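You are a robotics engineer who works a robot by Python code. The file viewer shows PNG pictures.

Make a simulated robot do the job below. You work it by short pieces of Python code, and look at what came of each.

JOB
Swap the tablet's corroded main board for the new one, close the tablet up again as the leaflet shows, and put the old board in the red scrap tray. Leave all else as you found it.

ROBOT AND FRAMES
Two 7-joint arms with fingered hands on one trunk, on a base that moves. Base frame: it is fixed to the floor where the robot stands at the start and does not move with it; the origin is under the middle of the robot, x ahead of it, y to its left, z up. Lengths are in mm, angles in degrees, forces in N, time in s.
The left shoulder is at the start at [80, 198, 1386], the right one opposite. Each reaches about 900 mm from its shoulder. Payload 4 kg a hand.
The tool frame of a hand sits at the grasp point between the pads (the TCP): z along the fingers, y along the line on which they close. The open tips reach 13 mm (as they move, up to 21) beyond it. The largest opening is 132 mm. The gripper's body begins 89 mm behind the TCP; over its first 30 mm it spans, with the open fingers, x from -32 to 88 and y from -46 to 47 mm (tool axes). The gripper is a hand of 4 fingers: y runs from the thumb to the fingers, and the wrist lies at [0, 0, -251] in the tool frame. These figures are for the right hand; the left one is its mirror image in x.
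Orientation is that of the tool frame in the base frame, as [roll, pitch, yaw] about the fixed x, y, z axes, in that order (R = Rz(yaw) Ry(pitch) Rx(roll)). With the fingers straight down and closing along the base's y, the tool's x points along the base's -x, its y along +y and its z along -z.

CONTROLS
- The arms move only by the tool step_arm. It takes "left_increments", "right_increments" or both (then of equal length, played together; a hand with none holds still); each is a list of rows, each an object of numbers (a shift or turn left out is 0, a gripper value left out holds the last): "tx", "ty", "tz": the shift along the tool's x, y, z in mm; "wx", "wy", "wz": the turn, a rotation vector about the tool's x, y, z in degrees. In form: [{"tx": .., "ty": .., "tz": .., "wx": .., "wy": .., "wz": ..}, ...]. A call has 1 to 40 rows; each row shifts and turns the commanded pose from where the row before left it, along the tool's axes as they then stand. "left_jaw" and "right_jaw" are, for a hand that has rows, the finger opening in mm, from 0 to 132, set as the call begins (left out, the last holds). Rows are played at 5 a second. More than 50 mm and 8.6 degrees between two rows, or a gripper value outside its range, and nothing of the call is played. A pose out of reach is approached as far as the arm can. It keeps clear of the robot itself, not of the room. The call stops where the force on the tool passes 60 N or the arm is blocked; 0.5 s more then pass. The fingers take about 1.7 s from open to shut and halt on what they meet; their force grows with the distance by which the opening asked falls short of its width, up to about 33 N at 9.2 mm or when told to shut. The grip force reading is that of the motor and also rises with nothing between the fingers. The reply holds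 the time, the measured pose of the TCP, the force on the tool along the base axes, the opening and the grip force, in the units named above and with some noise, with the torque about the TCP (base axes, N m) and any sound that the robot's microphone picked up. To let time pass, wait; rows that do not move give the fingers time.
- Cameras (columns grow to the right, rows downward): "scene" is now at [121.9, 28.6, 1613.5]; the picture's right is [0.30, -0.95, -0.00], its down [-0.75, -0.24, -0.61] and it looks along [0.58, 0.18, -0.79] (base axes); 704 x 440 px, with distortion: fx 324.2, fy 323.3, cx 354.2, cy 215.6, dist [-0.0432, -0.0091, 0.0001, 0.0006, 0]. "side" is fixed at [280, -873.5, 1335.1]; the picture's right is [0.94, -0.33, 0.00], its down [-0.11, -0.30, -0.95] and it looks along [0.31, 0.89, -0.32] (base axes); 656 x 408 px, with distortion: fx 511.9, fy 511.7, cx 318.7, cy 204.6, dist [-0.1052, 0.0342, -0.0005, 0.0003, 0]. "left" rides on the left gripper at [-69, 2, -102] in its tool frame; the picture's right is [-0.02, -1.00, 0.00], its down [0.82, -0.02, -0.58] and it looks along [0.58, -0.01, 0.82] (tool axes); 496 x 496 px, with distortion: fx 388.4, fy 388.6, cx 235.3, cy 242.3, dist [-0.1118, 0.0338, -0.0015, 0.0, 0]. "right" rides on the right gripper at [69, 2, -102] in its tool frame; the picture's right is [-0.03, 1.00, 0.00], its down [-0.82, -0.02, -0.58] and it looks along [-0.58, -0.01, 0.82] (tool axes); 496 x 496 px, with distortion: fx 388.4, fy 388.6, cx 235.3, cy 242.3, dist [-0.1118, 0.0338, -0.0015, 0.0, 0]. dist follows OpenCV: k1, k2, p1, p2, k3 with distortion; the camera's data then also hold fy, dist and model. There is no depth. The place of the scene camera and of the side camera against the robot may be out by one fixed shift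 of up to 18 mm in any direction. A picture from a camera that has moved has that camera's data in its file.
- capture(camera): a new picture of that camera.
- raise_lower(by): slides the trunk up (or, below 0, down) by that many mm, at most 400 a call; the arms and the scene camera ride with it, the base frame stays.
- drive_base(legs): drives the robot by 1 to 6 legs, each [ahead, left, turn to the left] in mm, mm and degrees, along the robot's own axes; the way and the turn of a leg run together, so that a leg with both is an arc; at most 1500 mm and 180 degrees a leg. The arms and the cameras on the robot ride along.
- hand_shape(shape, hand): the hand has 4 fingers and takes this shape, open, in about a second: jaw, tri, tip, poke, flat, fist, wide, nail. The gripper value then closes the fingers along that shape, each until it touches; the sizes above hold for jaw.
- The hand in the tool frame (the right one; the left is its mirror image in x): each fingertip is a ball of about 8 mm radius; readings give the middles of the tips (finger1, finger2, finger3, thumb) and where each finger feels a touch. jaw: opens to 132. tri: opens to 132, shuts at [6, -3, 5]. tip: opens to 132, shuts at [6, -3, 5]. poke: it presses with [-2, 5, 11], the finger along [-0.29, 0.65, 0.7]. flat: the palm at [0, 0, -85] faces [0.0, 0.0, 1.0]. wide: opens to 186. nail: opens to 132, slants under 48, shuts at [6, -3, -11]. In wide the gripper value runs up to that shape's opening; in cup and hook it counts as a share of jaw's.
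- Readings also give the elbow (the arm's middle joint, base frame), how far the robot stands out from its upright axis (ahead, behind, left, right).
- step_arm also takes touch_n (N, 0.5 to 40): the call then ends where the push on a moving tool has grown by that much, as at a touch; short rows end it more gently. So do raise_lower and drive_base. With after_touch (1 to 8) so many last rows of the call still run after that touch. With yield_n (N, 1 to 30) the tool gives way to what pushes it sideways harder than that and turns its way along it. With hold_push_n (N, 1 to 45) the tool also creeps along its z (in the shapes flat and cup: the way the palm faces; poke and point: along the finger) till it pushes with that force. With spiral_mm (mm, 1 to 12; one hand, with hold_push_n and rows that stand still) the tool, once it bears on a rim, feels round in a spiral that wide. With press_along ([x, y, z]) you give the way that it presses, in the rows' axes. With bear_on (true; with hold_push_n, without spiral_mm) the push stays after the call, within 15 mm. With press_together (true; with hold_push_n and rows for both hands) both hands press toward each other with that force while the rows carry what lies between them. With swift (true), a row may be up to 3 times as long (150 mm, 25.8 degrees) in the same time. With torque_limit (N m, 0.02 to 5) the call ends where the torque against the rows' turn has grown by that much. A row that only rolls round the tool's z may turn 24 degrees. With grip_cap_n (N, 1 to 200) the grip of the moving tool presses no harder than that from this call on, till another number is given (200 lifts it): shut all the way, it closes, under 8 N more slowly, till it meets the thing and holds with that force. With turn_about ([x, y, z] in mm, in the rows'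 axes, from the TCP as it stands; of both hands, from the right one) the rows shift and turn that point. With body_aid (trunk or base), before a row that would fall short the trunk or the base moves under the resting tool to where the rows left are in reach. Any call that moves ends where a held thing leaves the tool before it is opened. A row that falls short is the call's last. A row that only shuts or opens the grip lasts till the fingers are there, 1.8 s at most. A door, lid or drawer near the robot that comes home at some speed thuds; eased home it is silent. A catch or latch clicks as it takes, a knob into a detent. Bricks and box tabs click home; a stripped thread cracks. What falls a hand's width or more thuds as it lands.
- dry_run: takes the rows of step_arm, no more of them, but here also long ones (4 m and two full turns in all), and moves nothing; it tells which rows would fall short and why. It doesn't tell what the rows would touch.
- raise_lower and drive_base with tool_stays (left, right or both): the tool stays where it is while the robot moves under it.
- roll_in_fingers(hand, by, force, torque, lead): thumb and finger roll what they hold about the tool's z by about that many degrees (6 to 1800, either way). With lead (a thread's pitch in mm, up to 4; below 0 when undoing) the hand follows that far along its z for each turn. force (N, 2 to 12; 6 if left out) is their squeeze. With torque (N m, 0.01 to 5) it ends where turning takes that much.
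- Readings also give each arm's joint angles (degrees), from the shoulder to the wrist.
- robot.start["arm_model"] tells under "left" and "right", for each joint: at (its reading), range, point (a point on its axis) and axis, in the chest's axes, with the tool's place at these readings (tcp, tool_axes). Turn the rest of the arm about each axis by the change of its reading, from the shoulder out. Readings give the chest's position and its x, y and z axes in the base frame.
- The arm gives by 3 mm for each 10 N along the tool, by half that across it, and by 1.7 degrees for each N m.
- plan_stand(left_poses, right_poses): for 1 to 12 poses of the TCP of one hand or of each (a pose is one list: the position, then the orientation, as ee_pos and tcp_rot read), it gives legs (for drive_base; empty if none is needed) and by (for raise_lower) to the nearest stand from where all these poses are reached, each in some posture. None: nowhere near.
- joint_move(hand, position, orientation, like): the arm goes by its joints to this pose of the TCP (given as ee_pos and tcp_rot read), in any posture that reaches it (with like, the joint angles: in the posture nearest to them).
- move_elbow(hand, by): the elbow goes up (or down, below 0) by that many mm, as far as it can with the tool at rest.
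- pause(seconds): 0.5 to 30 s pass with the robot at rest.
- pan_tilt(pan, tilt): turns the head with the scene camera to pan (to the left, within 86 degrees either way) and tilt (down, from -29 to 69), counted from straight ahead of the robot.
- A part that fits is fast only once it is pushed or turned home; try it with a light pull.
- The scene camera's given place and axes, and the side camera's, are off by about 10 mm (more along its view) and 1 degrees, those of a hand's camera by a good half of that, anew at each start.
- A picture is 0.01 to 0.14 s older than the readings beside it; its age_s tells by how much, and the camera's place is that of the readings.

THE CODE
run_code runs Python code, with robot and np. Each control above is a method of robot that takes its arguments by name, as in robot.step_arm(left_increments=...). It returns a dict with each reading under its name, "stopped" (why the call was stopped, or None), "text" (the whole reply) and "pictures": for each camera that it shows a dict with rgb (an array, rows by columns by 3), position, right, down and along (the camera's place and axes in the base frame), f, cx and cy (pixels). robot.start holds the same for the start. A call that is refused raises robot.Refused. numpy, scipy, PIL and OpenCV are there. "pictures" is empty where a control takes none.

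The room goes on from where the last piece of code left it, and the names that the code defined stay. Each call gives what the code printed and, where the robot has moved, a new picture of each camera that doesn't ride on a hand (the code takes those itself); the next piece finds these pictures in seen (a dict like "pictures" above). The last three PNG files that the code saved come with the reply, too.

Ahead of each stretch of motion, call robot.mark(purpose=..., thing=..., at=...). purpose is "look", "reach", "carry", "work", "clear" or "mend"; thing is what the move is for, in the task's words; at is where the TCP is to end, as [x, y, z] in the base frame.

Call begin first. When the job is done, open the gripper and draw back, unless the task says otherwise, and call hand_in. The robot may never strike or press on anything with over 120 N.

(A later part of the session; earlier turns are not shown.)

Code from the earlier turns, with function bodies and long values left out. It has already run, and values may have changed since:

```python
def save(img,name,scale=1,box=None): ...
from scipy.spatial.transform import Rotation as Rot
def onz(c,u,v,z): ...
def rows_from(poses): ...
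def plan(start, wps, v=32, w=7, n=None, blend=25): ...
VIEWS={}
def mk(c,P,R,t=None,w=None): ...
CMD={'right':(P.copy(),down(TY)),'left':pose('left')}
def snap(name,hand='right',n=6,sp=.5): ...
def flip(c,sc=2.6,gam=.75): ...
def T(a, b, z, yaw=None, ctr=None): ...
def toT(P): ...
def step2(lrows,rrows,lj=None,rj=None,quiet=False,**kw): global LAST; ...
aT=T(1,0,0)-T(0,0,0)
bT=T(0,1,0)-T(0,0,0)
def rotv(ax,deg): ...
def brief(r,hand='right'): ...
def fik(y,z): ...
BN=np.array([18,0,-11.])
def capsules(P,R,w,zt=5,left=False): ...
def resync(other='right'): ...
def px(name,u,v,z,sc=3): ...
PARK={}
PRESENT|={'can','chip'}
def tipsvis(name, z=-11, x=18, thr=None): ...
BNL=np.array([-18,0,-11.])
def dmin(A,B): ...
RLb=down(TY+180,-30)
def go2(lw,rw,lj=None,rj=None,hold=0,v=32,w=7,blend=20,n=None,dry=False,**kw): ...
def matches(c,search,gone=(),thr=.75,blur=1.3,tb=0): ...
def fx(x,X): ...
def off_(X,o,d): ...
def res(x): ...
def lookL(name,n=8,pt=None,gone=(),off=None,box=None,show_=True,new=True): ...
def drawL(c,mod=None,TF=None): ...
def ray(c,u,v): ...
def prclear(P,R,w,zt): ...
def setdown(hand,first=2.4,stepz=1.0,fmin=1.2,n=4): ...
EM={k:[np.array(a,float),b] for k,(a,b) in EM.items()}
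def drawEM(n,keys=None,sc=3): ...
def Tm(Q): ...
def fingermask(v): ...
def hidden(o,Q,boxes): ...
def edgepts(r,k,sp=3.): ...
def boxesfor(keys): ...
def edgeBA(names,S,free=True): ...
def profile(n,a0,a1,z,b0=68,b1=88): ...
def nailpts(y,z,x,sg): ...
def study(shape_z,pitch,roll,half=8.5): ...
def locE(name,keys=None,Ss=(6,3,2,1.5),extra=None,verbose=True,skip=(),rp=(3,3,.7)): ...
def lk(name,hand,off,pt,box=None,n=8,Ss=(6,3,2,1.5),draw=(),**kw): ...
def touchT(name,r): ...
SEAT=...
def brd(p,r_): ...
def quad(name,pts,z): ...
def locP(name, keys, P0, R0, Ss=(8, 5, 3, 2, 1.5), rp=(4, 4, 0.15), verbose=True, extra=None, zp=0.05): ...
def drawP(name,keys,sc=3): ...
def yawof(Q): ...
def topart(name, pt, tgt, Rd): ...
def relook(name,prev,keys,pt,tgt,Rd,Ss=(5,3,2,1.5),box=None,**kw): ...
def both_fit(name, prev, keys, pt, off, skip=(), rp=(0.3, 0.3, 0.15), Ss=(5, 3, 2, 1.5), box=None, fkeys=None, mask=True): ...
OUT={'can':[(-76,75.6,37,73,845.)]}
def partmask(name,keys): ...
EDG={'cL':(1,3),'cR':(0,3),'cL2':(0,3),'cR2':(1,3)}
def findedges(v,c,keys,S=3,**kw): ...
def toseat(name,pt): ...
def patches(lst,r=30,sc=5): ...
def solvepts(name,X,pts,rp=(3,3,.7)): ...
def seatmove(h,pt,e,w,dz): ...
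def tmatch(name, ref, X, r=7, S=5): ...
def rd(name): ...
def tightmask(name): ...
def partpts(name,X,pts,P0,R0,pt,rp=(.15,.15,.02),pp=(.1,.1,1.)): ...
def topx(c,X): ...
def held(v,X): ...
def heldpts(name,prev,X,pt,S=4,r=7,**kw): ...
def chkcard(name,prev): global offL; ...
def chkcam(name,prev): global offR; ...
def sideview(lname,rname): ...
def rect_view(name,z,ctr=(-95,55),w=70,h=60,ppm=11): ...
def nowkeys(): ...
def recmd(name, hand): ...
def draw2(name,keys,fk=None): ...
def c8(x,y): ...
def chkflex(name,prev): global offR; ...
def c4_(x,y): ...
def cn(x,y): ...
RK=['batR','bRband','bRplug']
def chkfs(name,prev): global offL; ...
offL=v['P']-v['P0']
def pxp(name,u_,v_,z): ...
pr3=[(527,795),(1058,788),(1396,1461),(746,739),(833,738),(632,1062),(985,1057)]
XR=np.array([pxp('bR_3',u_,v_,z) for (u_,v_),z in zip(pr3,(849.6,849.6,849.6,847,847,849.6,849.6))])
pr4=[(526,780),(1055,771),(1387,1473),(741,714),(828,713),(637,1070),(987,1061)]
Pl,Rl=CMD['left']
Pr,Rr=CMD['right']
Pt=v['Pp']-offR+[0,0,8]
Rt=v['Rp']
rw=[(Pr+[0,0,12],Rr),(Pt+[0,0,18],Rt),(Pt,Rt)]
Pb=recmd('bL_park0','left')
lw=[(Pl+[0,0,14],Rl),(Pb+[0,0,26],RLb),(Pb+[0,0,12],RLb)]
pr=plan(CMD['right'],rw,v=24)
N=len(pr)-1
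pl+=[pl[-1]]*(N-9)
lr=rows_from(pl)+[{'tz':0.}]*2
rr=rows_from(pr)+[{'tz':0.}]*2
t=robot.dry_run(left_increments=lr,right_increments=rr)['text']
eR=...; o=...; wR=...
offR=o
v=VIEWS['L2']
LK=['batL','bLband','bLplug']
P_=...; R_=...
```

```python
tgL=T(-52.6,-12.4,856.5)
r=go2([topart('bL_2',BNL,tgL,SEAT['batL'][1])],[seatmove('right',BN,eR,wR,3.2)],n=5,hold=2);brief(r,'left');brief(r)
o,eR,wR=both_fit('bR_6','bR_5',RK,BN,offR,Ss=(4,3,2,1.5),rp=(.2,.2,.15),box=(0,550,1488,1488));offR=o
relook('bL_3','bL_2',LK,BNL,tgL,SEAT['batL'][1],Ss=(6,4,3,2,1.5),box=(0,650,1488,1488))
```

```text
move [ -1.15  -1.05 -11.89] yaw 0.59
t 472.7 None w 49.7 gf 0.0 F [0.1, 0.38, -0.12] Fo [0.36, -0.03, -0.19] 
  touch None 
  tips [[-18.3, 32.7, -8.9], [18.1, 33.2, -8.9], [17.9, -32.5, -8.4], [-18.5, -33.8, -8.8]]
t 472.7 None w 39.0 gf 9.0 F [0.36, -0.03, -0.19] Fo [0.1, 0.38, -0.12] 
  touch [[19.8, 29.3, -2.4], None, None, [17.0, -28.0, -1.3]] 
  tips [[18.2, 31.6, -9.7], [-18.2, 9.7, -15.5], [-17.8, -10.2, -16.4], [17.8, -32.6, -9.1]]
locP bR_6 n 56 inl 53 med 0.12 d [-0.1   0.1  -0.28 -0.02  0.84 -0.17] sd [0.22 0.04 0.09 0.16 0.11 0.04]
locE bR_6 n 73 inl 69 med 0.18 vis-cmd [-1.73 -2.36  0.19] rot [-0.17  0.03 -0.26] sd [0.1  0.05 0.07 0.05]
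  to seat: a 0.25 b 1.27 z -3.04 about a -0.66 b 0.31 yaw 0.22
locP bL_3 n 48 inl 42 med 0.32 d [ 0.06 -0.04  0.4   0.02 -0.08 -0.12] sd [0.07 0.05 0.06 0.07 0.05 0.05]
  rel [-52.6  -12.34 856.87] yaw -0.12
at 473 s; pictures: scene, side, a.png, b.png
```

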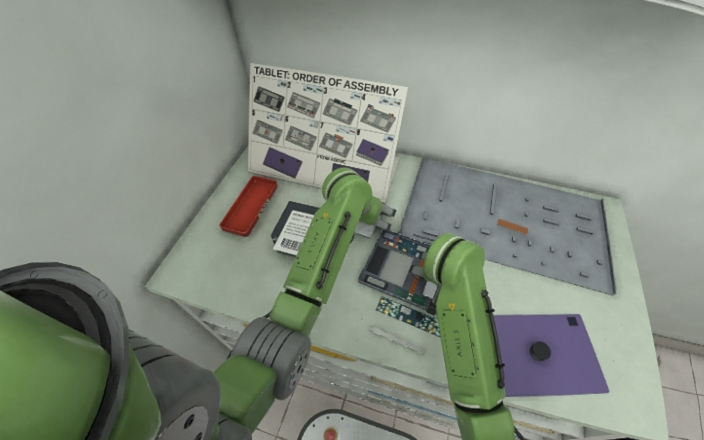

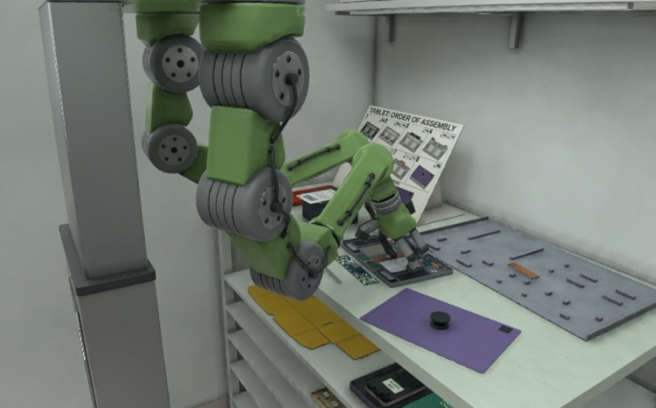

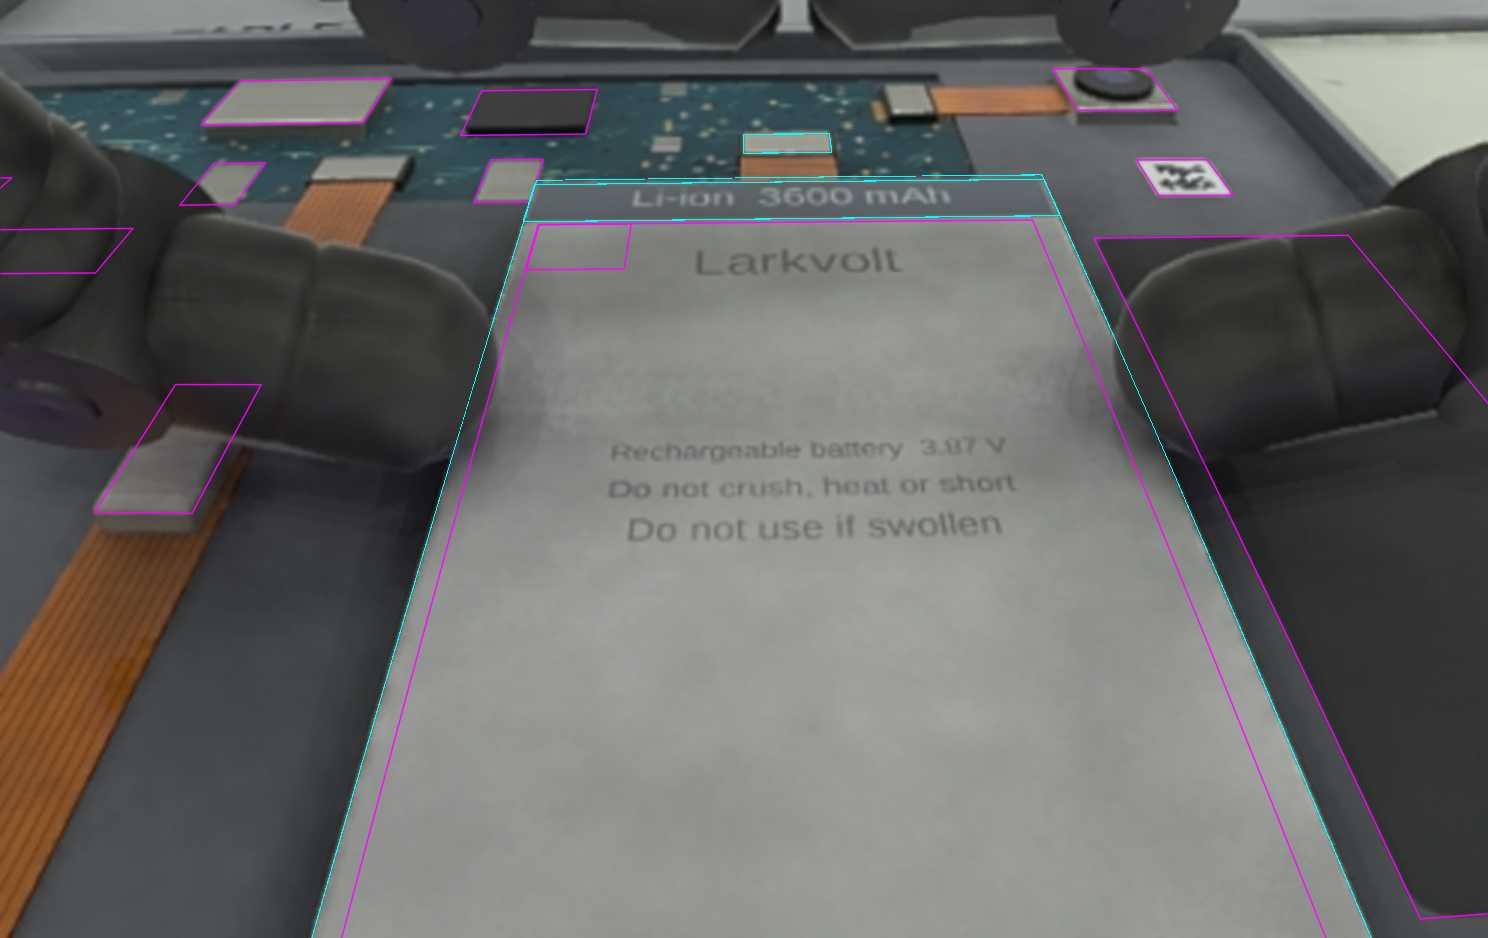

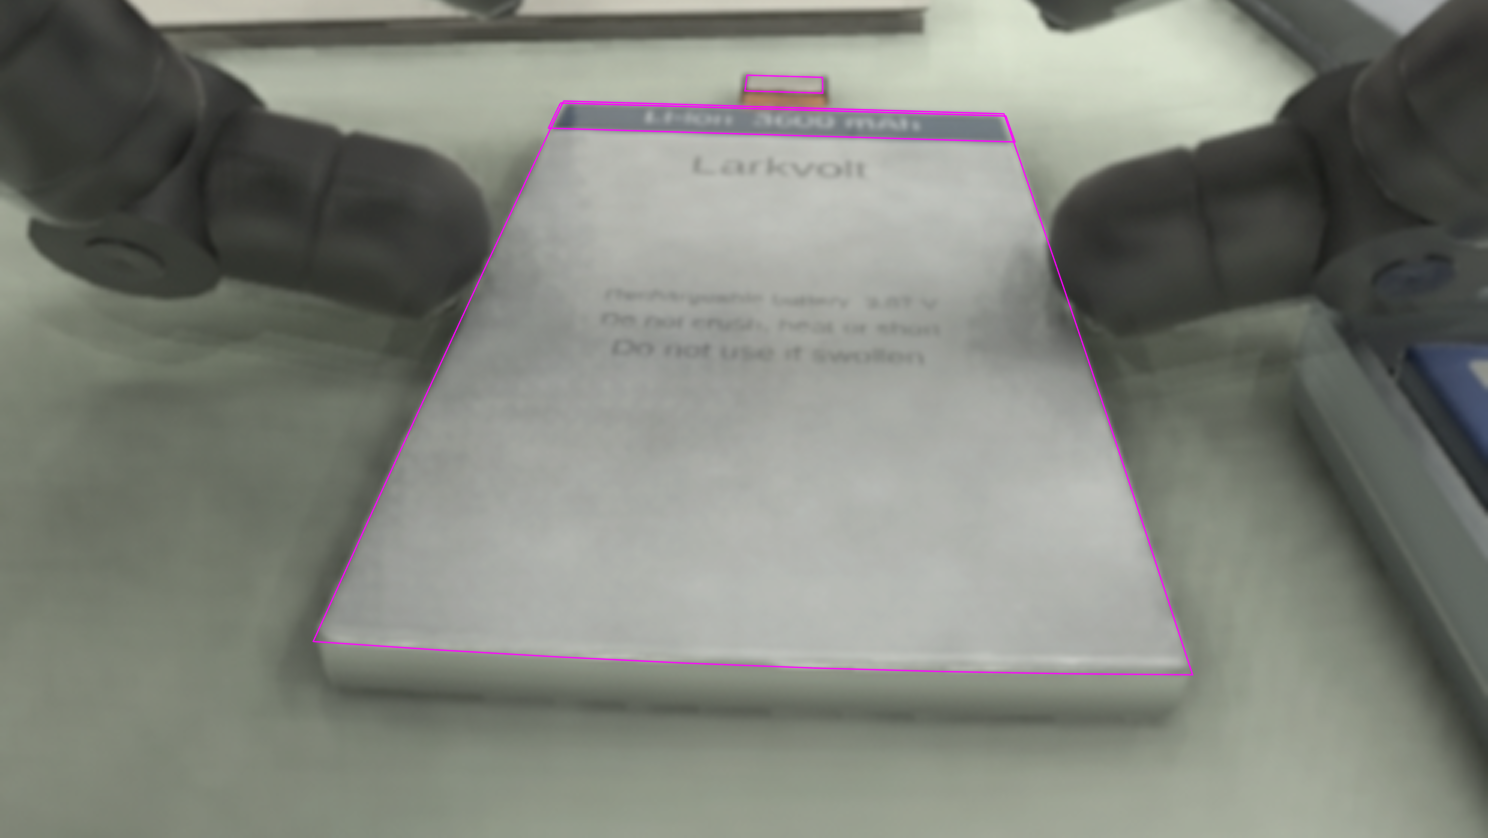

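```python
robot.mark(purpose='work',thing='right battery (press it into its bed)',at=list(map(float,SEAT['batR'][0])))
P1,R1=seatmove('right',BN,eR-0.15*bT,wR,3.0)
pr=[CMD['right'],(P1,R1),(P1+[0,0,-.6],R1),(P1+[0,0,-2.1],R1),(P1+[0,0,-3.8],R1)]
Pl,Rl=CMD['left'];pl=[(Pl,Rl)]+[(Pl+[0,0,-.5],Rl)]*4
r=step2(rows_from(pl)+[{'tz':0.}]*3,rows_from(pr)+[{'tz':0.}]*3,30,None,quiet=True,grip_cap_n=20);brief(r,'left');brief(r)
o,eR,wR=both_fit('bR_7','bR_6',RK,BN,offR+[0,0,.5],Ss=(6,4,3,2,1.5),rp=(.2,.2,.15),box=(0,550,1488,1488));offR=o
```

```text
t 474.6 None w 38.4 gf 19.8 F [0.23, -0.07, 1.29] Fo [0.28, -0.88, 1.98] 
  touch [[-20.9, 28.9, -2.0], None, None, [-23.3, -27.0, -2.9]] 
  tips [[-17.8, 32.0, -10.4], [18.1, 6.9, -18.2], [17.7, -7.3, -17.7], [-19.7, -30.7, -10.0]]
  >> heard: snap
t 474.6 None w 38.2 gf 19.6 F [0.28, -0.88, 1.98] Fo [0.23, -0.07, 1.29] 
  touch [[19.8, 27.2, -3.2], None, None, [19.1, -28.5, -1.9]] 
  tips [[17.7, 31.4, -11.1], [-18.0, 6.8, -17.6], [-17.9, -7.2, -17.8], [17.8, -32.6, -9.7]]
  >> heard: snap
locP bR_7 n 57 inl 54 med 0.07 d [ 0.16  0.2  -0.51 -0.01  0.27 -0.17] sd [0.21 0.04 0.08 0.16 0.1  0.04]
locE bR_7 n 65 inl 62 med 0.16 vis-cmd [-1.71 -1.85  0.83] rot [-0.26  0.14 -0.2 ] sd [0.1  0.05 0.07 0.05]
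  to seat: a 0.39 b 0.27 z -0.32 about a -0.07 b 0.12 yaw 0.16
at 475 s; pictures: scene, side, a.png
```

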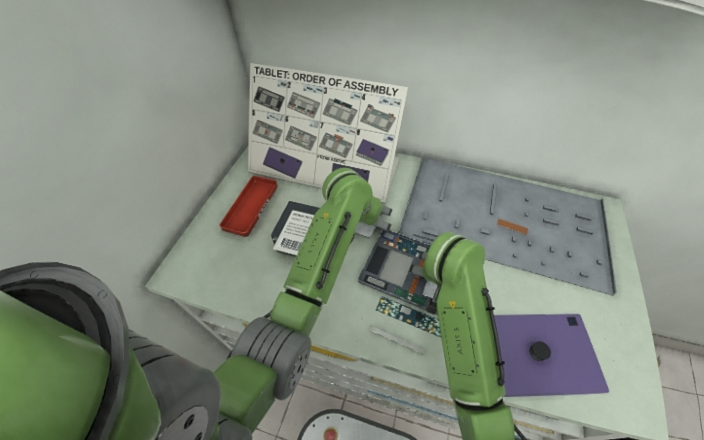

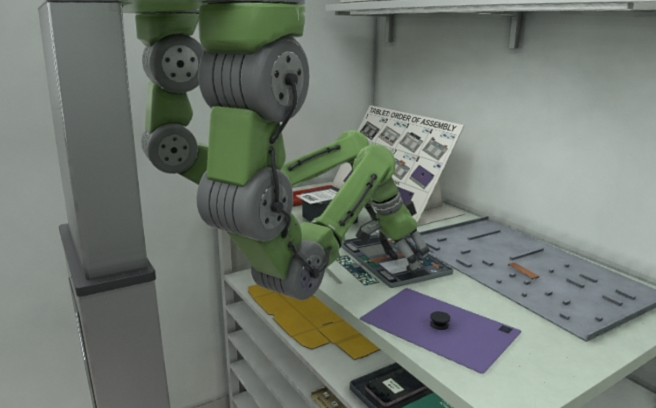

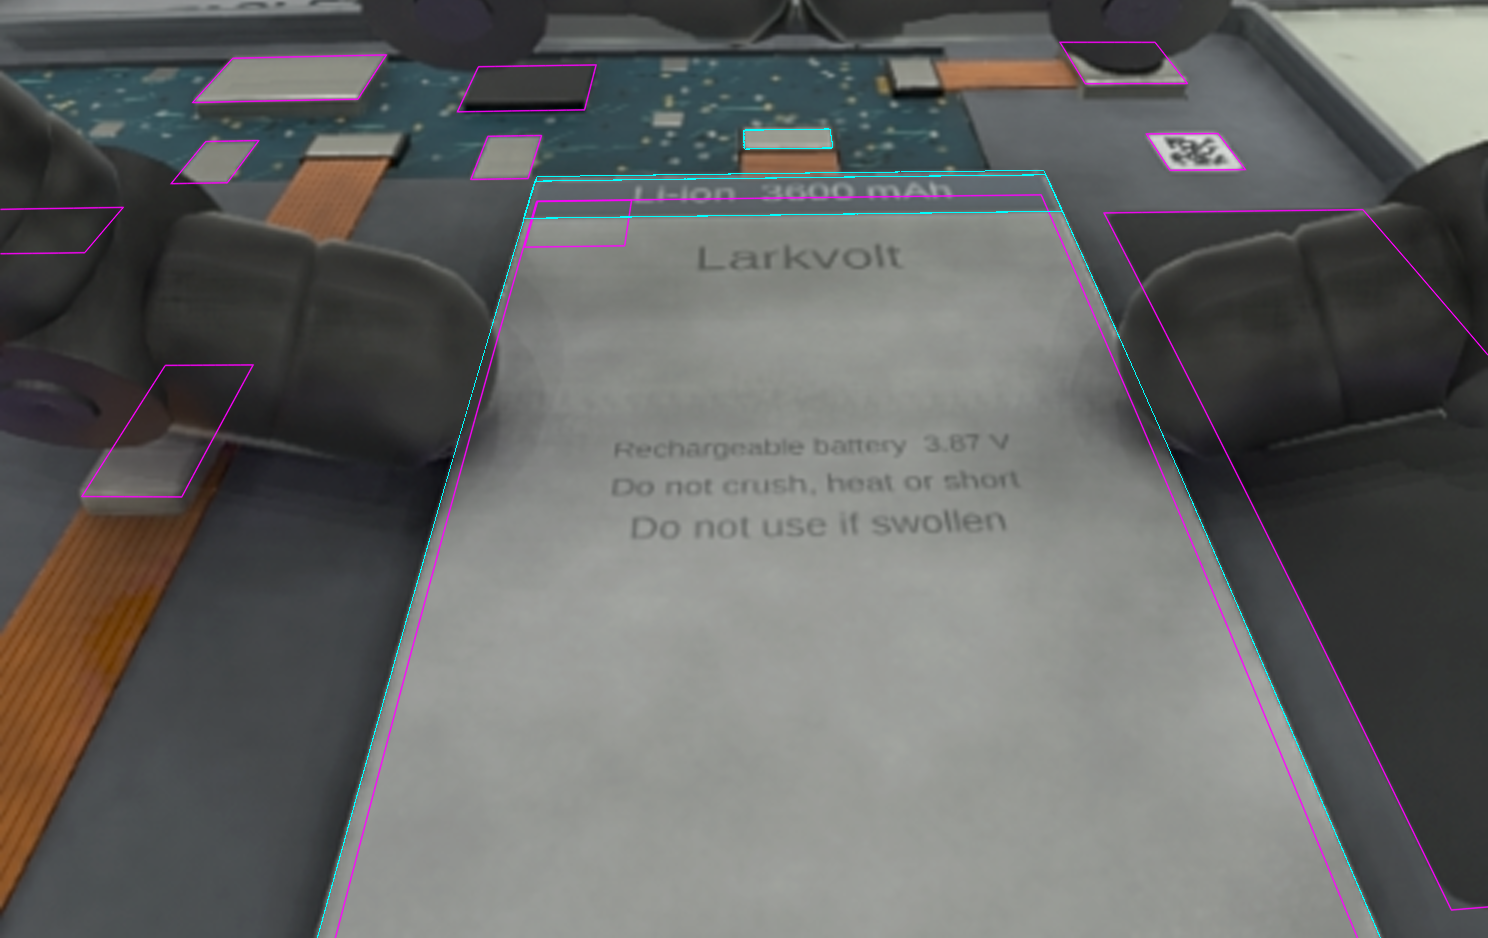

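```python
PRESENT.add('batR')
Pl,Rl=CMD['left'];Pr,Rr=CMD['right']
robot.mark(purpose='carry',thing='left battery (left hand); right hand lets go of the right battery',at=list(map(float,SEAT['batL'][0])))
pl=[(Pl,Rl)]+[(Pl+[0,0,z],Rl) for z in(0,.8,2.5,5.5,10,15,19)]
pr=[(Pr,Rr)]+[(Pr+[0,0,z],Rr) for z in(.4,1.2,2.2,3.2,6,11,15)]
r=step2(rows_from(pl),rows_from(pr),None,51.5,quiet=True);brief(r,'left');brief(r)
snap('bR_8','right',8);v=VIEWS['bR_8'];v['P']=v['P0']+offR-[0,0,.7];locE('bR_8',Ss=(8,5,3,2,1.5),skip=('batR',));offR=v['P']-v['P0']
locP('bR_8',RK,v['P'],v['R'],Ss=(4,3,2,1.5),rp=(.3,.3,.15));toseat('bR_8',BN);save(drawEM('bR_8',nowkeys()+RK),'a.png',1,(0,600,1488,1488))
snap('bL_4','left',8);v=VIEWS['bL_4'];v['P']=v['P0']+offL;pv=VIEWS['bL_3']
locP('bL_4',LK,pv['Pp'],pv['Rp'],Ss=(12,9,6,4,3,2,1.5),rp=(.2,.2,.15),zp=.5);print(np.round(toT(v['Pp']+v['Rp']@BNL),2),np.round(np.degrees(Rot.from_matrix(v['Rp']@SEAT['batL'][1].T).as_rotvec()),2));save(drawP('bL_4',LK),'b.png',1,(0,650,1488,1488))
```

```text
t 477.6 None w 38.1 gf 19.6 F [0.6, -0.2, -0.8] Fo None 
  touch [[-21.3, 29.4, -2.6], None, None, [-23.1, -27.0, -1.4]] 
  tips [[-17.8, 32.0, -10.4], [18.1, 6.9, -18.2], [17.7, -7.3, -17.7], [-19.7, -30.7, -10.0]]
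t 477.6 None w 50.5 gf 0.0 F [0.4, -0.1, 0.1] Fo None 
  touch None 
  tips [[18.1, 33.8, -7.8], [-18.1, 32.2, -9.0], [-17.3, -33.8, -8.1], [19.2, -34.7, -7.4]]
locE bR_8 n 76 inl 72 med 0.21 vis-cmd [-1.6   0.04  0.02] rot [-0.13 -0.04 -0.37] sd [0.07 0.04 0.04 0.03]
locP bR_8 n 64 inl 63 med 0.12 d [ 0.17 -0.16 -0.16  0.07  0.44  0.03] sd [0.23 0.09 0.1  0.19 0.14 0.06]
  to seat: a 0.19 b 0.18 z 0.00 about a -0.43 b 0.11 yaw 0.03
locP bL_4 n 47 inl 30 med 0.37 d [ 0.15 -0.26 -0.05  1.39 -0.54 -0.59] sd [0.08 0.06 0.05 0.19 0.05 0.06]
[-52.54 -12.21 856.58] [ 1.2  -0.24 -0.7 ]
at 478 s; pictures: scene, side, a.png, b.png
```

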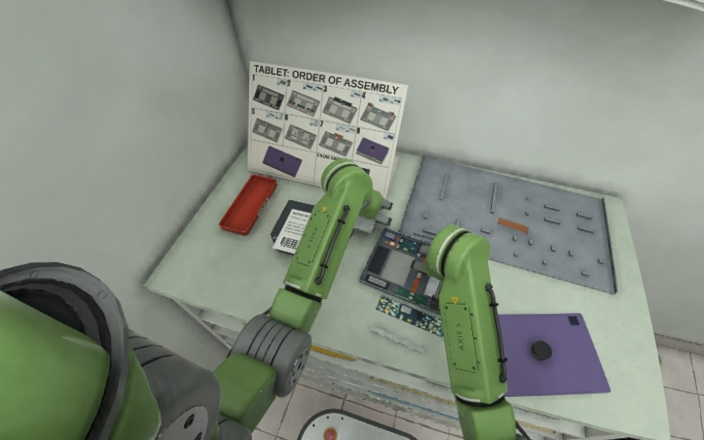

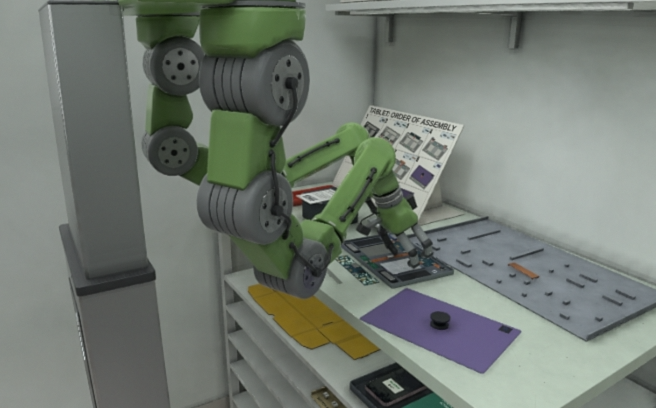

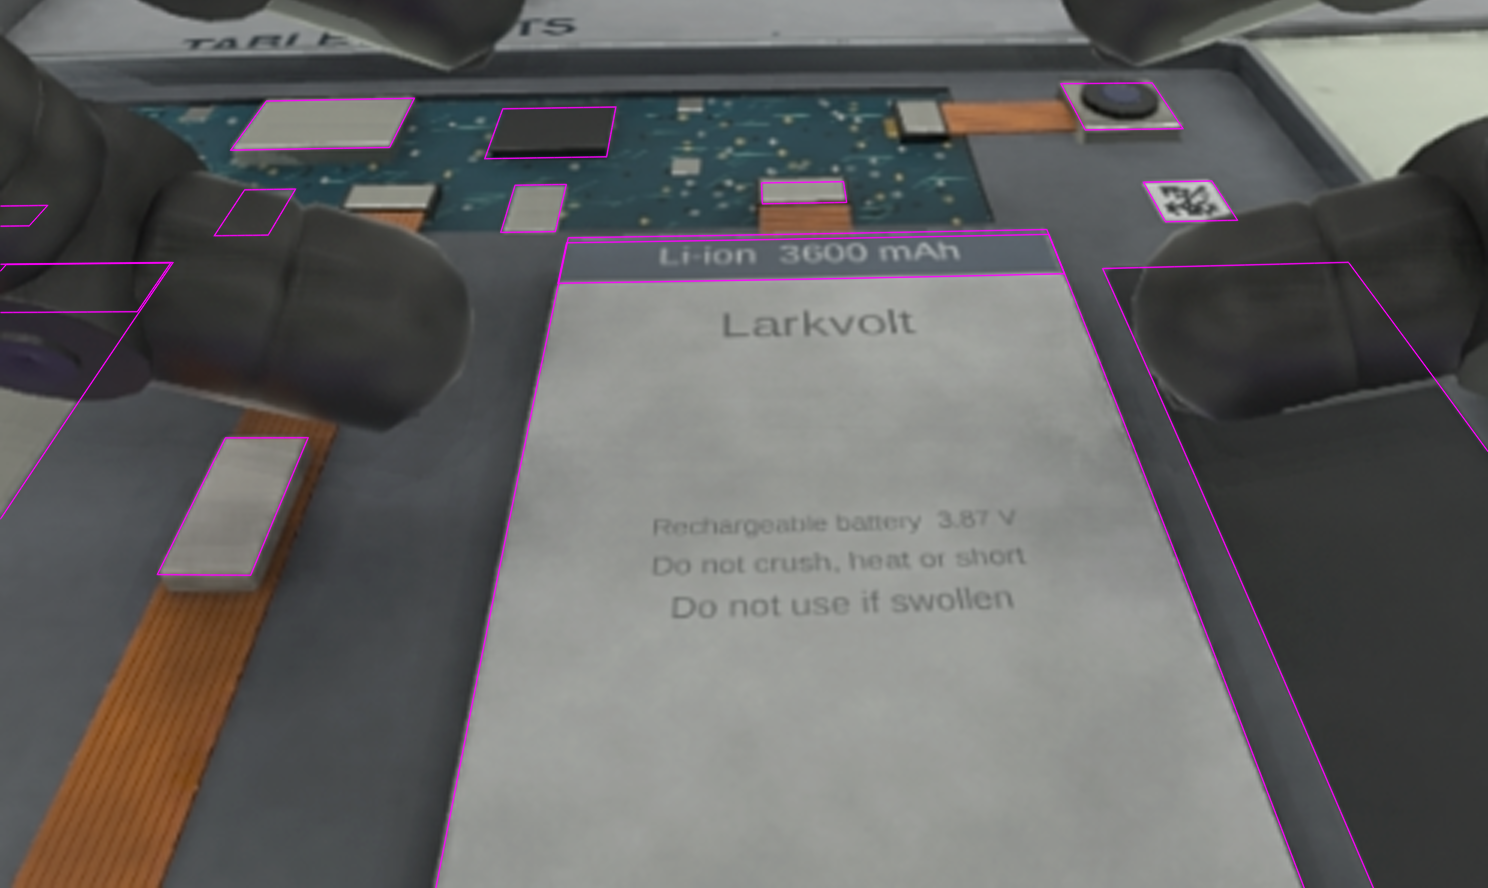

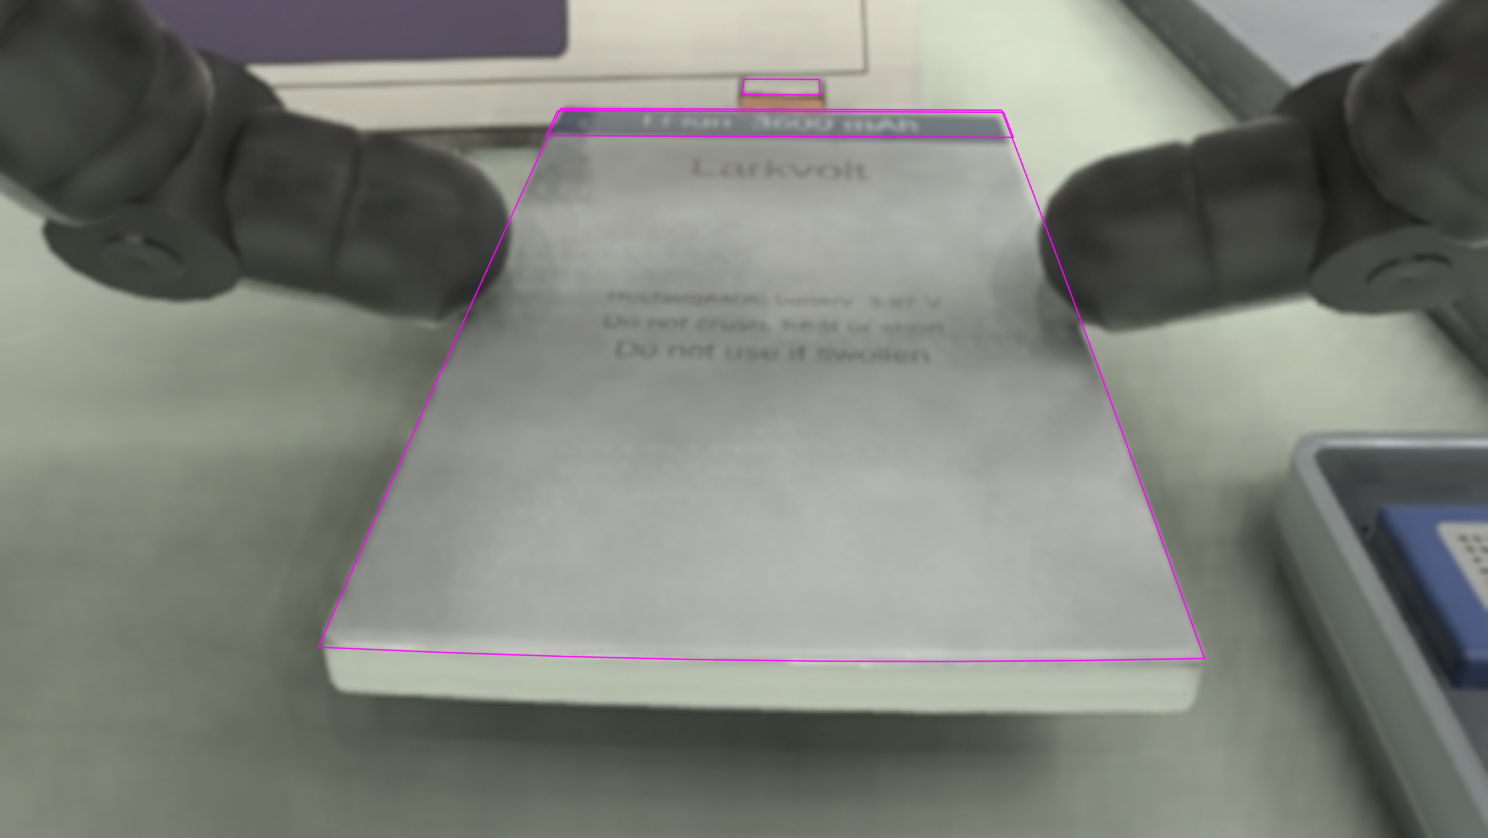

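```python
v=VIEWS['bL_4'];Pl,Rl=CMD['left'];Pr,Rr=CMD['right']
offL=np.array([1.0,-.6,-.8])
Rt=rotv([0,0,1],-.3)@rotv(bT,.6)@RLb;Pt=T(-52.54,-12.2,856.6+8)-Rt@BNL-offL
lw=[(Pl+[0,0,8],Rl),(Pt+[0,0,14],Rt),(Pt,Rt)]
Pb=recmd('br_park','right');Rb=PARK['bracket'][1];print(Pb-PARK['bracket'][0],VIEWS['br_park']['w'],rd('br_park')-rd('br_park0'))
rw=[(Pr+[0,0,8]+12*aT,Rr),(Pb+[0,0,28]+25*aT,Rb),(Pb+[0,0,9],Rb)]
pr=plan(CMD['right'],rw);N=len(pr)-1;pl=plan(CMD['left'],lw,n=N)
print(N,[round(dmin(capsules(a[0],a[1],48,-10,True),capsules(b[0],b[1],max(10,52-12*i),-10))) for i,(a,b) in enumerate(zip(pl,pr))])
print(dmin(capsules(Pt-[0,0,8],Rt,48,-10,True),capsules(Pb,Rb,10,-11)),dmin(capsules(Pt+[0,0,10],Rt,52,-10,True),capsules(Pb,Rb,10,-11)))
lr=rows_from(pl)+[{'tz':0.}]*2;rr=rows_from(pr)+[{'tz':0.}]*2
t=robot.dry_run(left_increments=lr,right_increments=rr)['text'];print(t[:400])
save(np.vstack([np.hstack([flip(VIEWS[n_],1.5)[330:744] for n_ in row]) for row in(('m3','m4'),('m5','m6'),('br_park0','br_park'))]),'a.png')
for n_ in('m1','m2','m3','m4','m5','m6'):print(n_,np.round(toT(VIEWS[n_]['P']+VIEWS[n_]['R']@BN),2),VIEWS[n_]['w'])
```

```text
[-0.92  0.45  0.61] 9.4 [-0.53 -0.09 -0.33]
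17 [92, 99, 105, 108, 104, 102, 101, 100, 97, 92, 85, 77, 70, 61, 48, 34, 25, 19]
18.81629870174619 26.91662413940182
every row is in reach
left fingertips at the last pose, as now bent (base frame): [[797.0, 120.0, 863.0], [823.0, 147.0, 888.0], [822.0, 161.0, 889.0], [792.0, 183.0, 863.0]]
right fingertips at the last pose, as now bent (base frame): [[610.0, 74.0, 856.0], [609.0, 106.0, 872.0], [675.0, 112.0, 871.0], [678.0, 78.0, 855.0]]
m1 [  1.81  47.08 891.92] 125.6
m2 [  4.69  46.8  860.89] 8.0
m3 [  4.69  46.81 860.89] 8.0
m4 [  7.08  46.08 856.18] 8.7
m5 [  6.13  45.34 855.53] 0.9
m6 [  5.93  47.34 860.8 ] 0.1
at 478 s; pictures: scene, side, a.png
```

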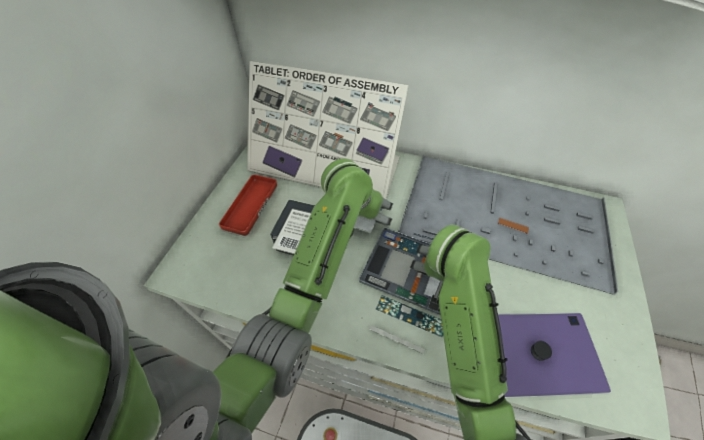

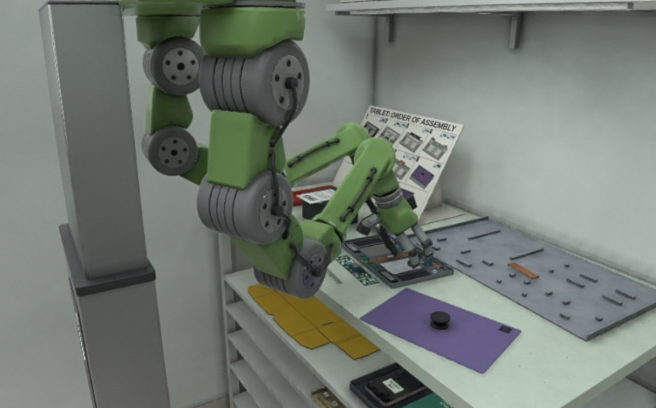

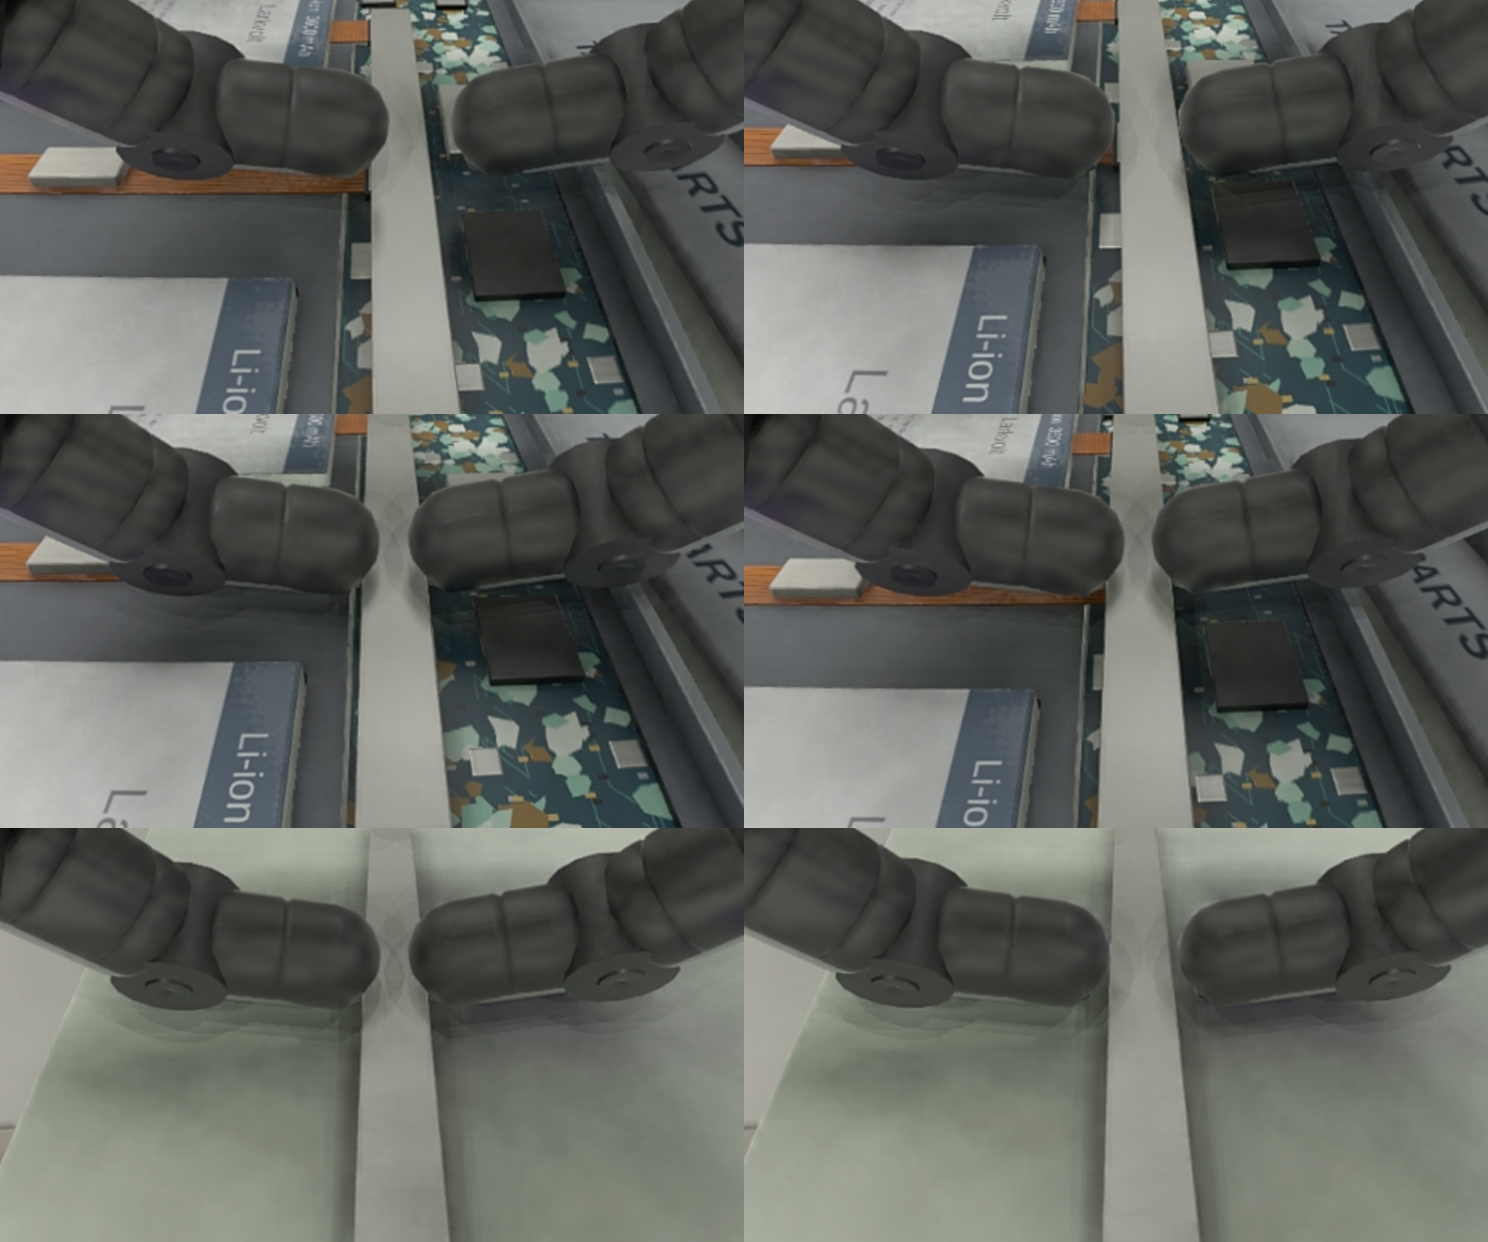

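```python
r=step2(lr,rr,None,10,quiet=True);brief(r,'left');brief(r)
o,eL,wL=both_fit('bL_5','bL_4',LK,BNL,offL,Ss=(6,4,3,2,1.5),rp=(.2,.2,.15),box=(0,550,1488,1488));offL=o
snap('br_1','right',8);VIEWS['br_1']['P']=VIEWS['br_1']['P0']+offR;save(flip(VIEWS['br_1'],3),'a.png')
```

```text
t 481.5 None w 38.4 gf 20.2 F [-0.25, -0.15, -0.88] Fo [0.21, 0.66, -0.27] 
  touch [[-18.5, 28.2, -2.1], None, None, [-16.9, -27.8, -1.9]] 
  tips [[-17.8, 32.0, -10.4], [18.1, 6.9, -18.2], [17.7, -7.3, -17.7], [-16.8, -31.6, -8.6]]
t 481.5 None w 9.5 gf 0.2 F [0.21, 0.66, -0.27] Fo [-0.25, -0.15, -0.88] 
  touch None 
  tips [[17.4, 13.1, -11.3], [-18.6, 13.1, -11.2], [-18.2, -12.8, -10.7], [19.0, -12.8, -11.3]]
locP bL_5 n 40 inl 29 med 0.37 d [ 0.36 -0.08  1.   -4.62  0.98 -0.64] sd [0.08 0.06 0.07 0.2  0.07 0.07]
locE bL_5 n 97 inl 70 med 0.20 vis-cmd [ 1.22  2.38 -0.52] rot [-0.09 -0.36 -0.08] sd [0.05 0.06 0.03 0.04]
  to seat: a 2.86 b -0.10 z -6.78 about a -0.79 b -3.83 yaw -0.45
at 482 s; pictures: scene, side, b.png, a.png
```

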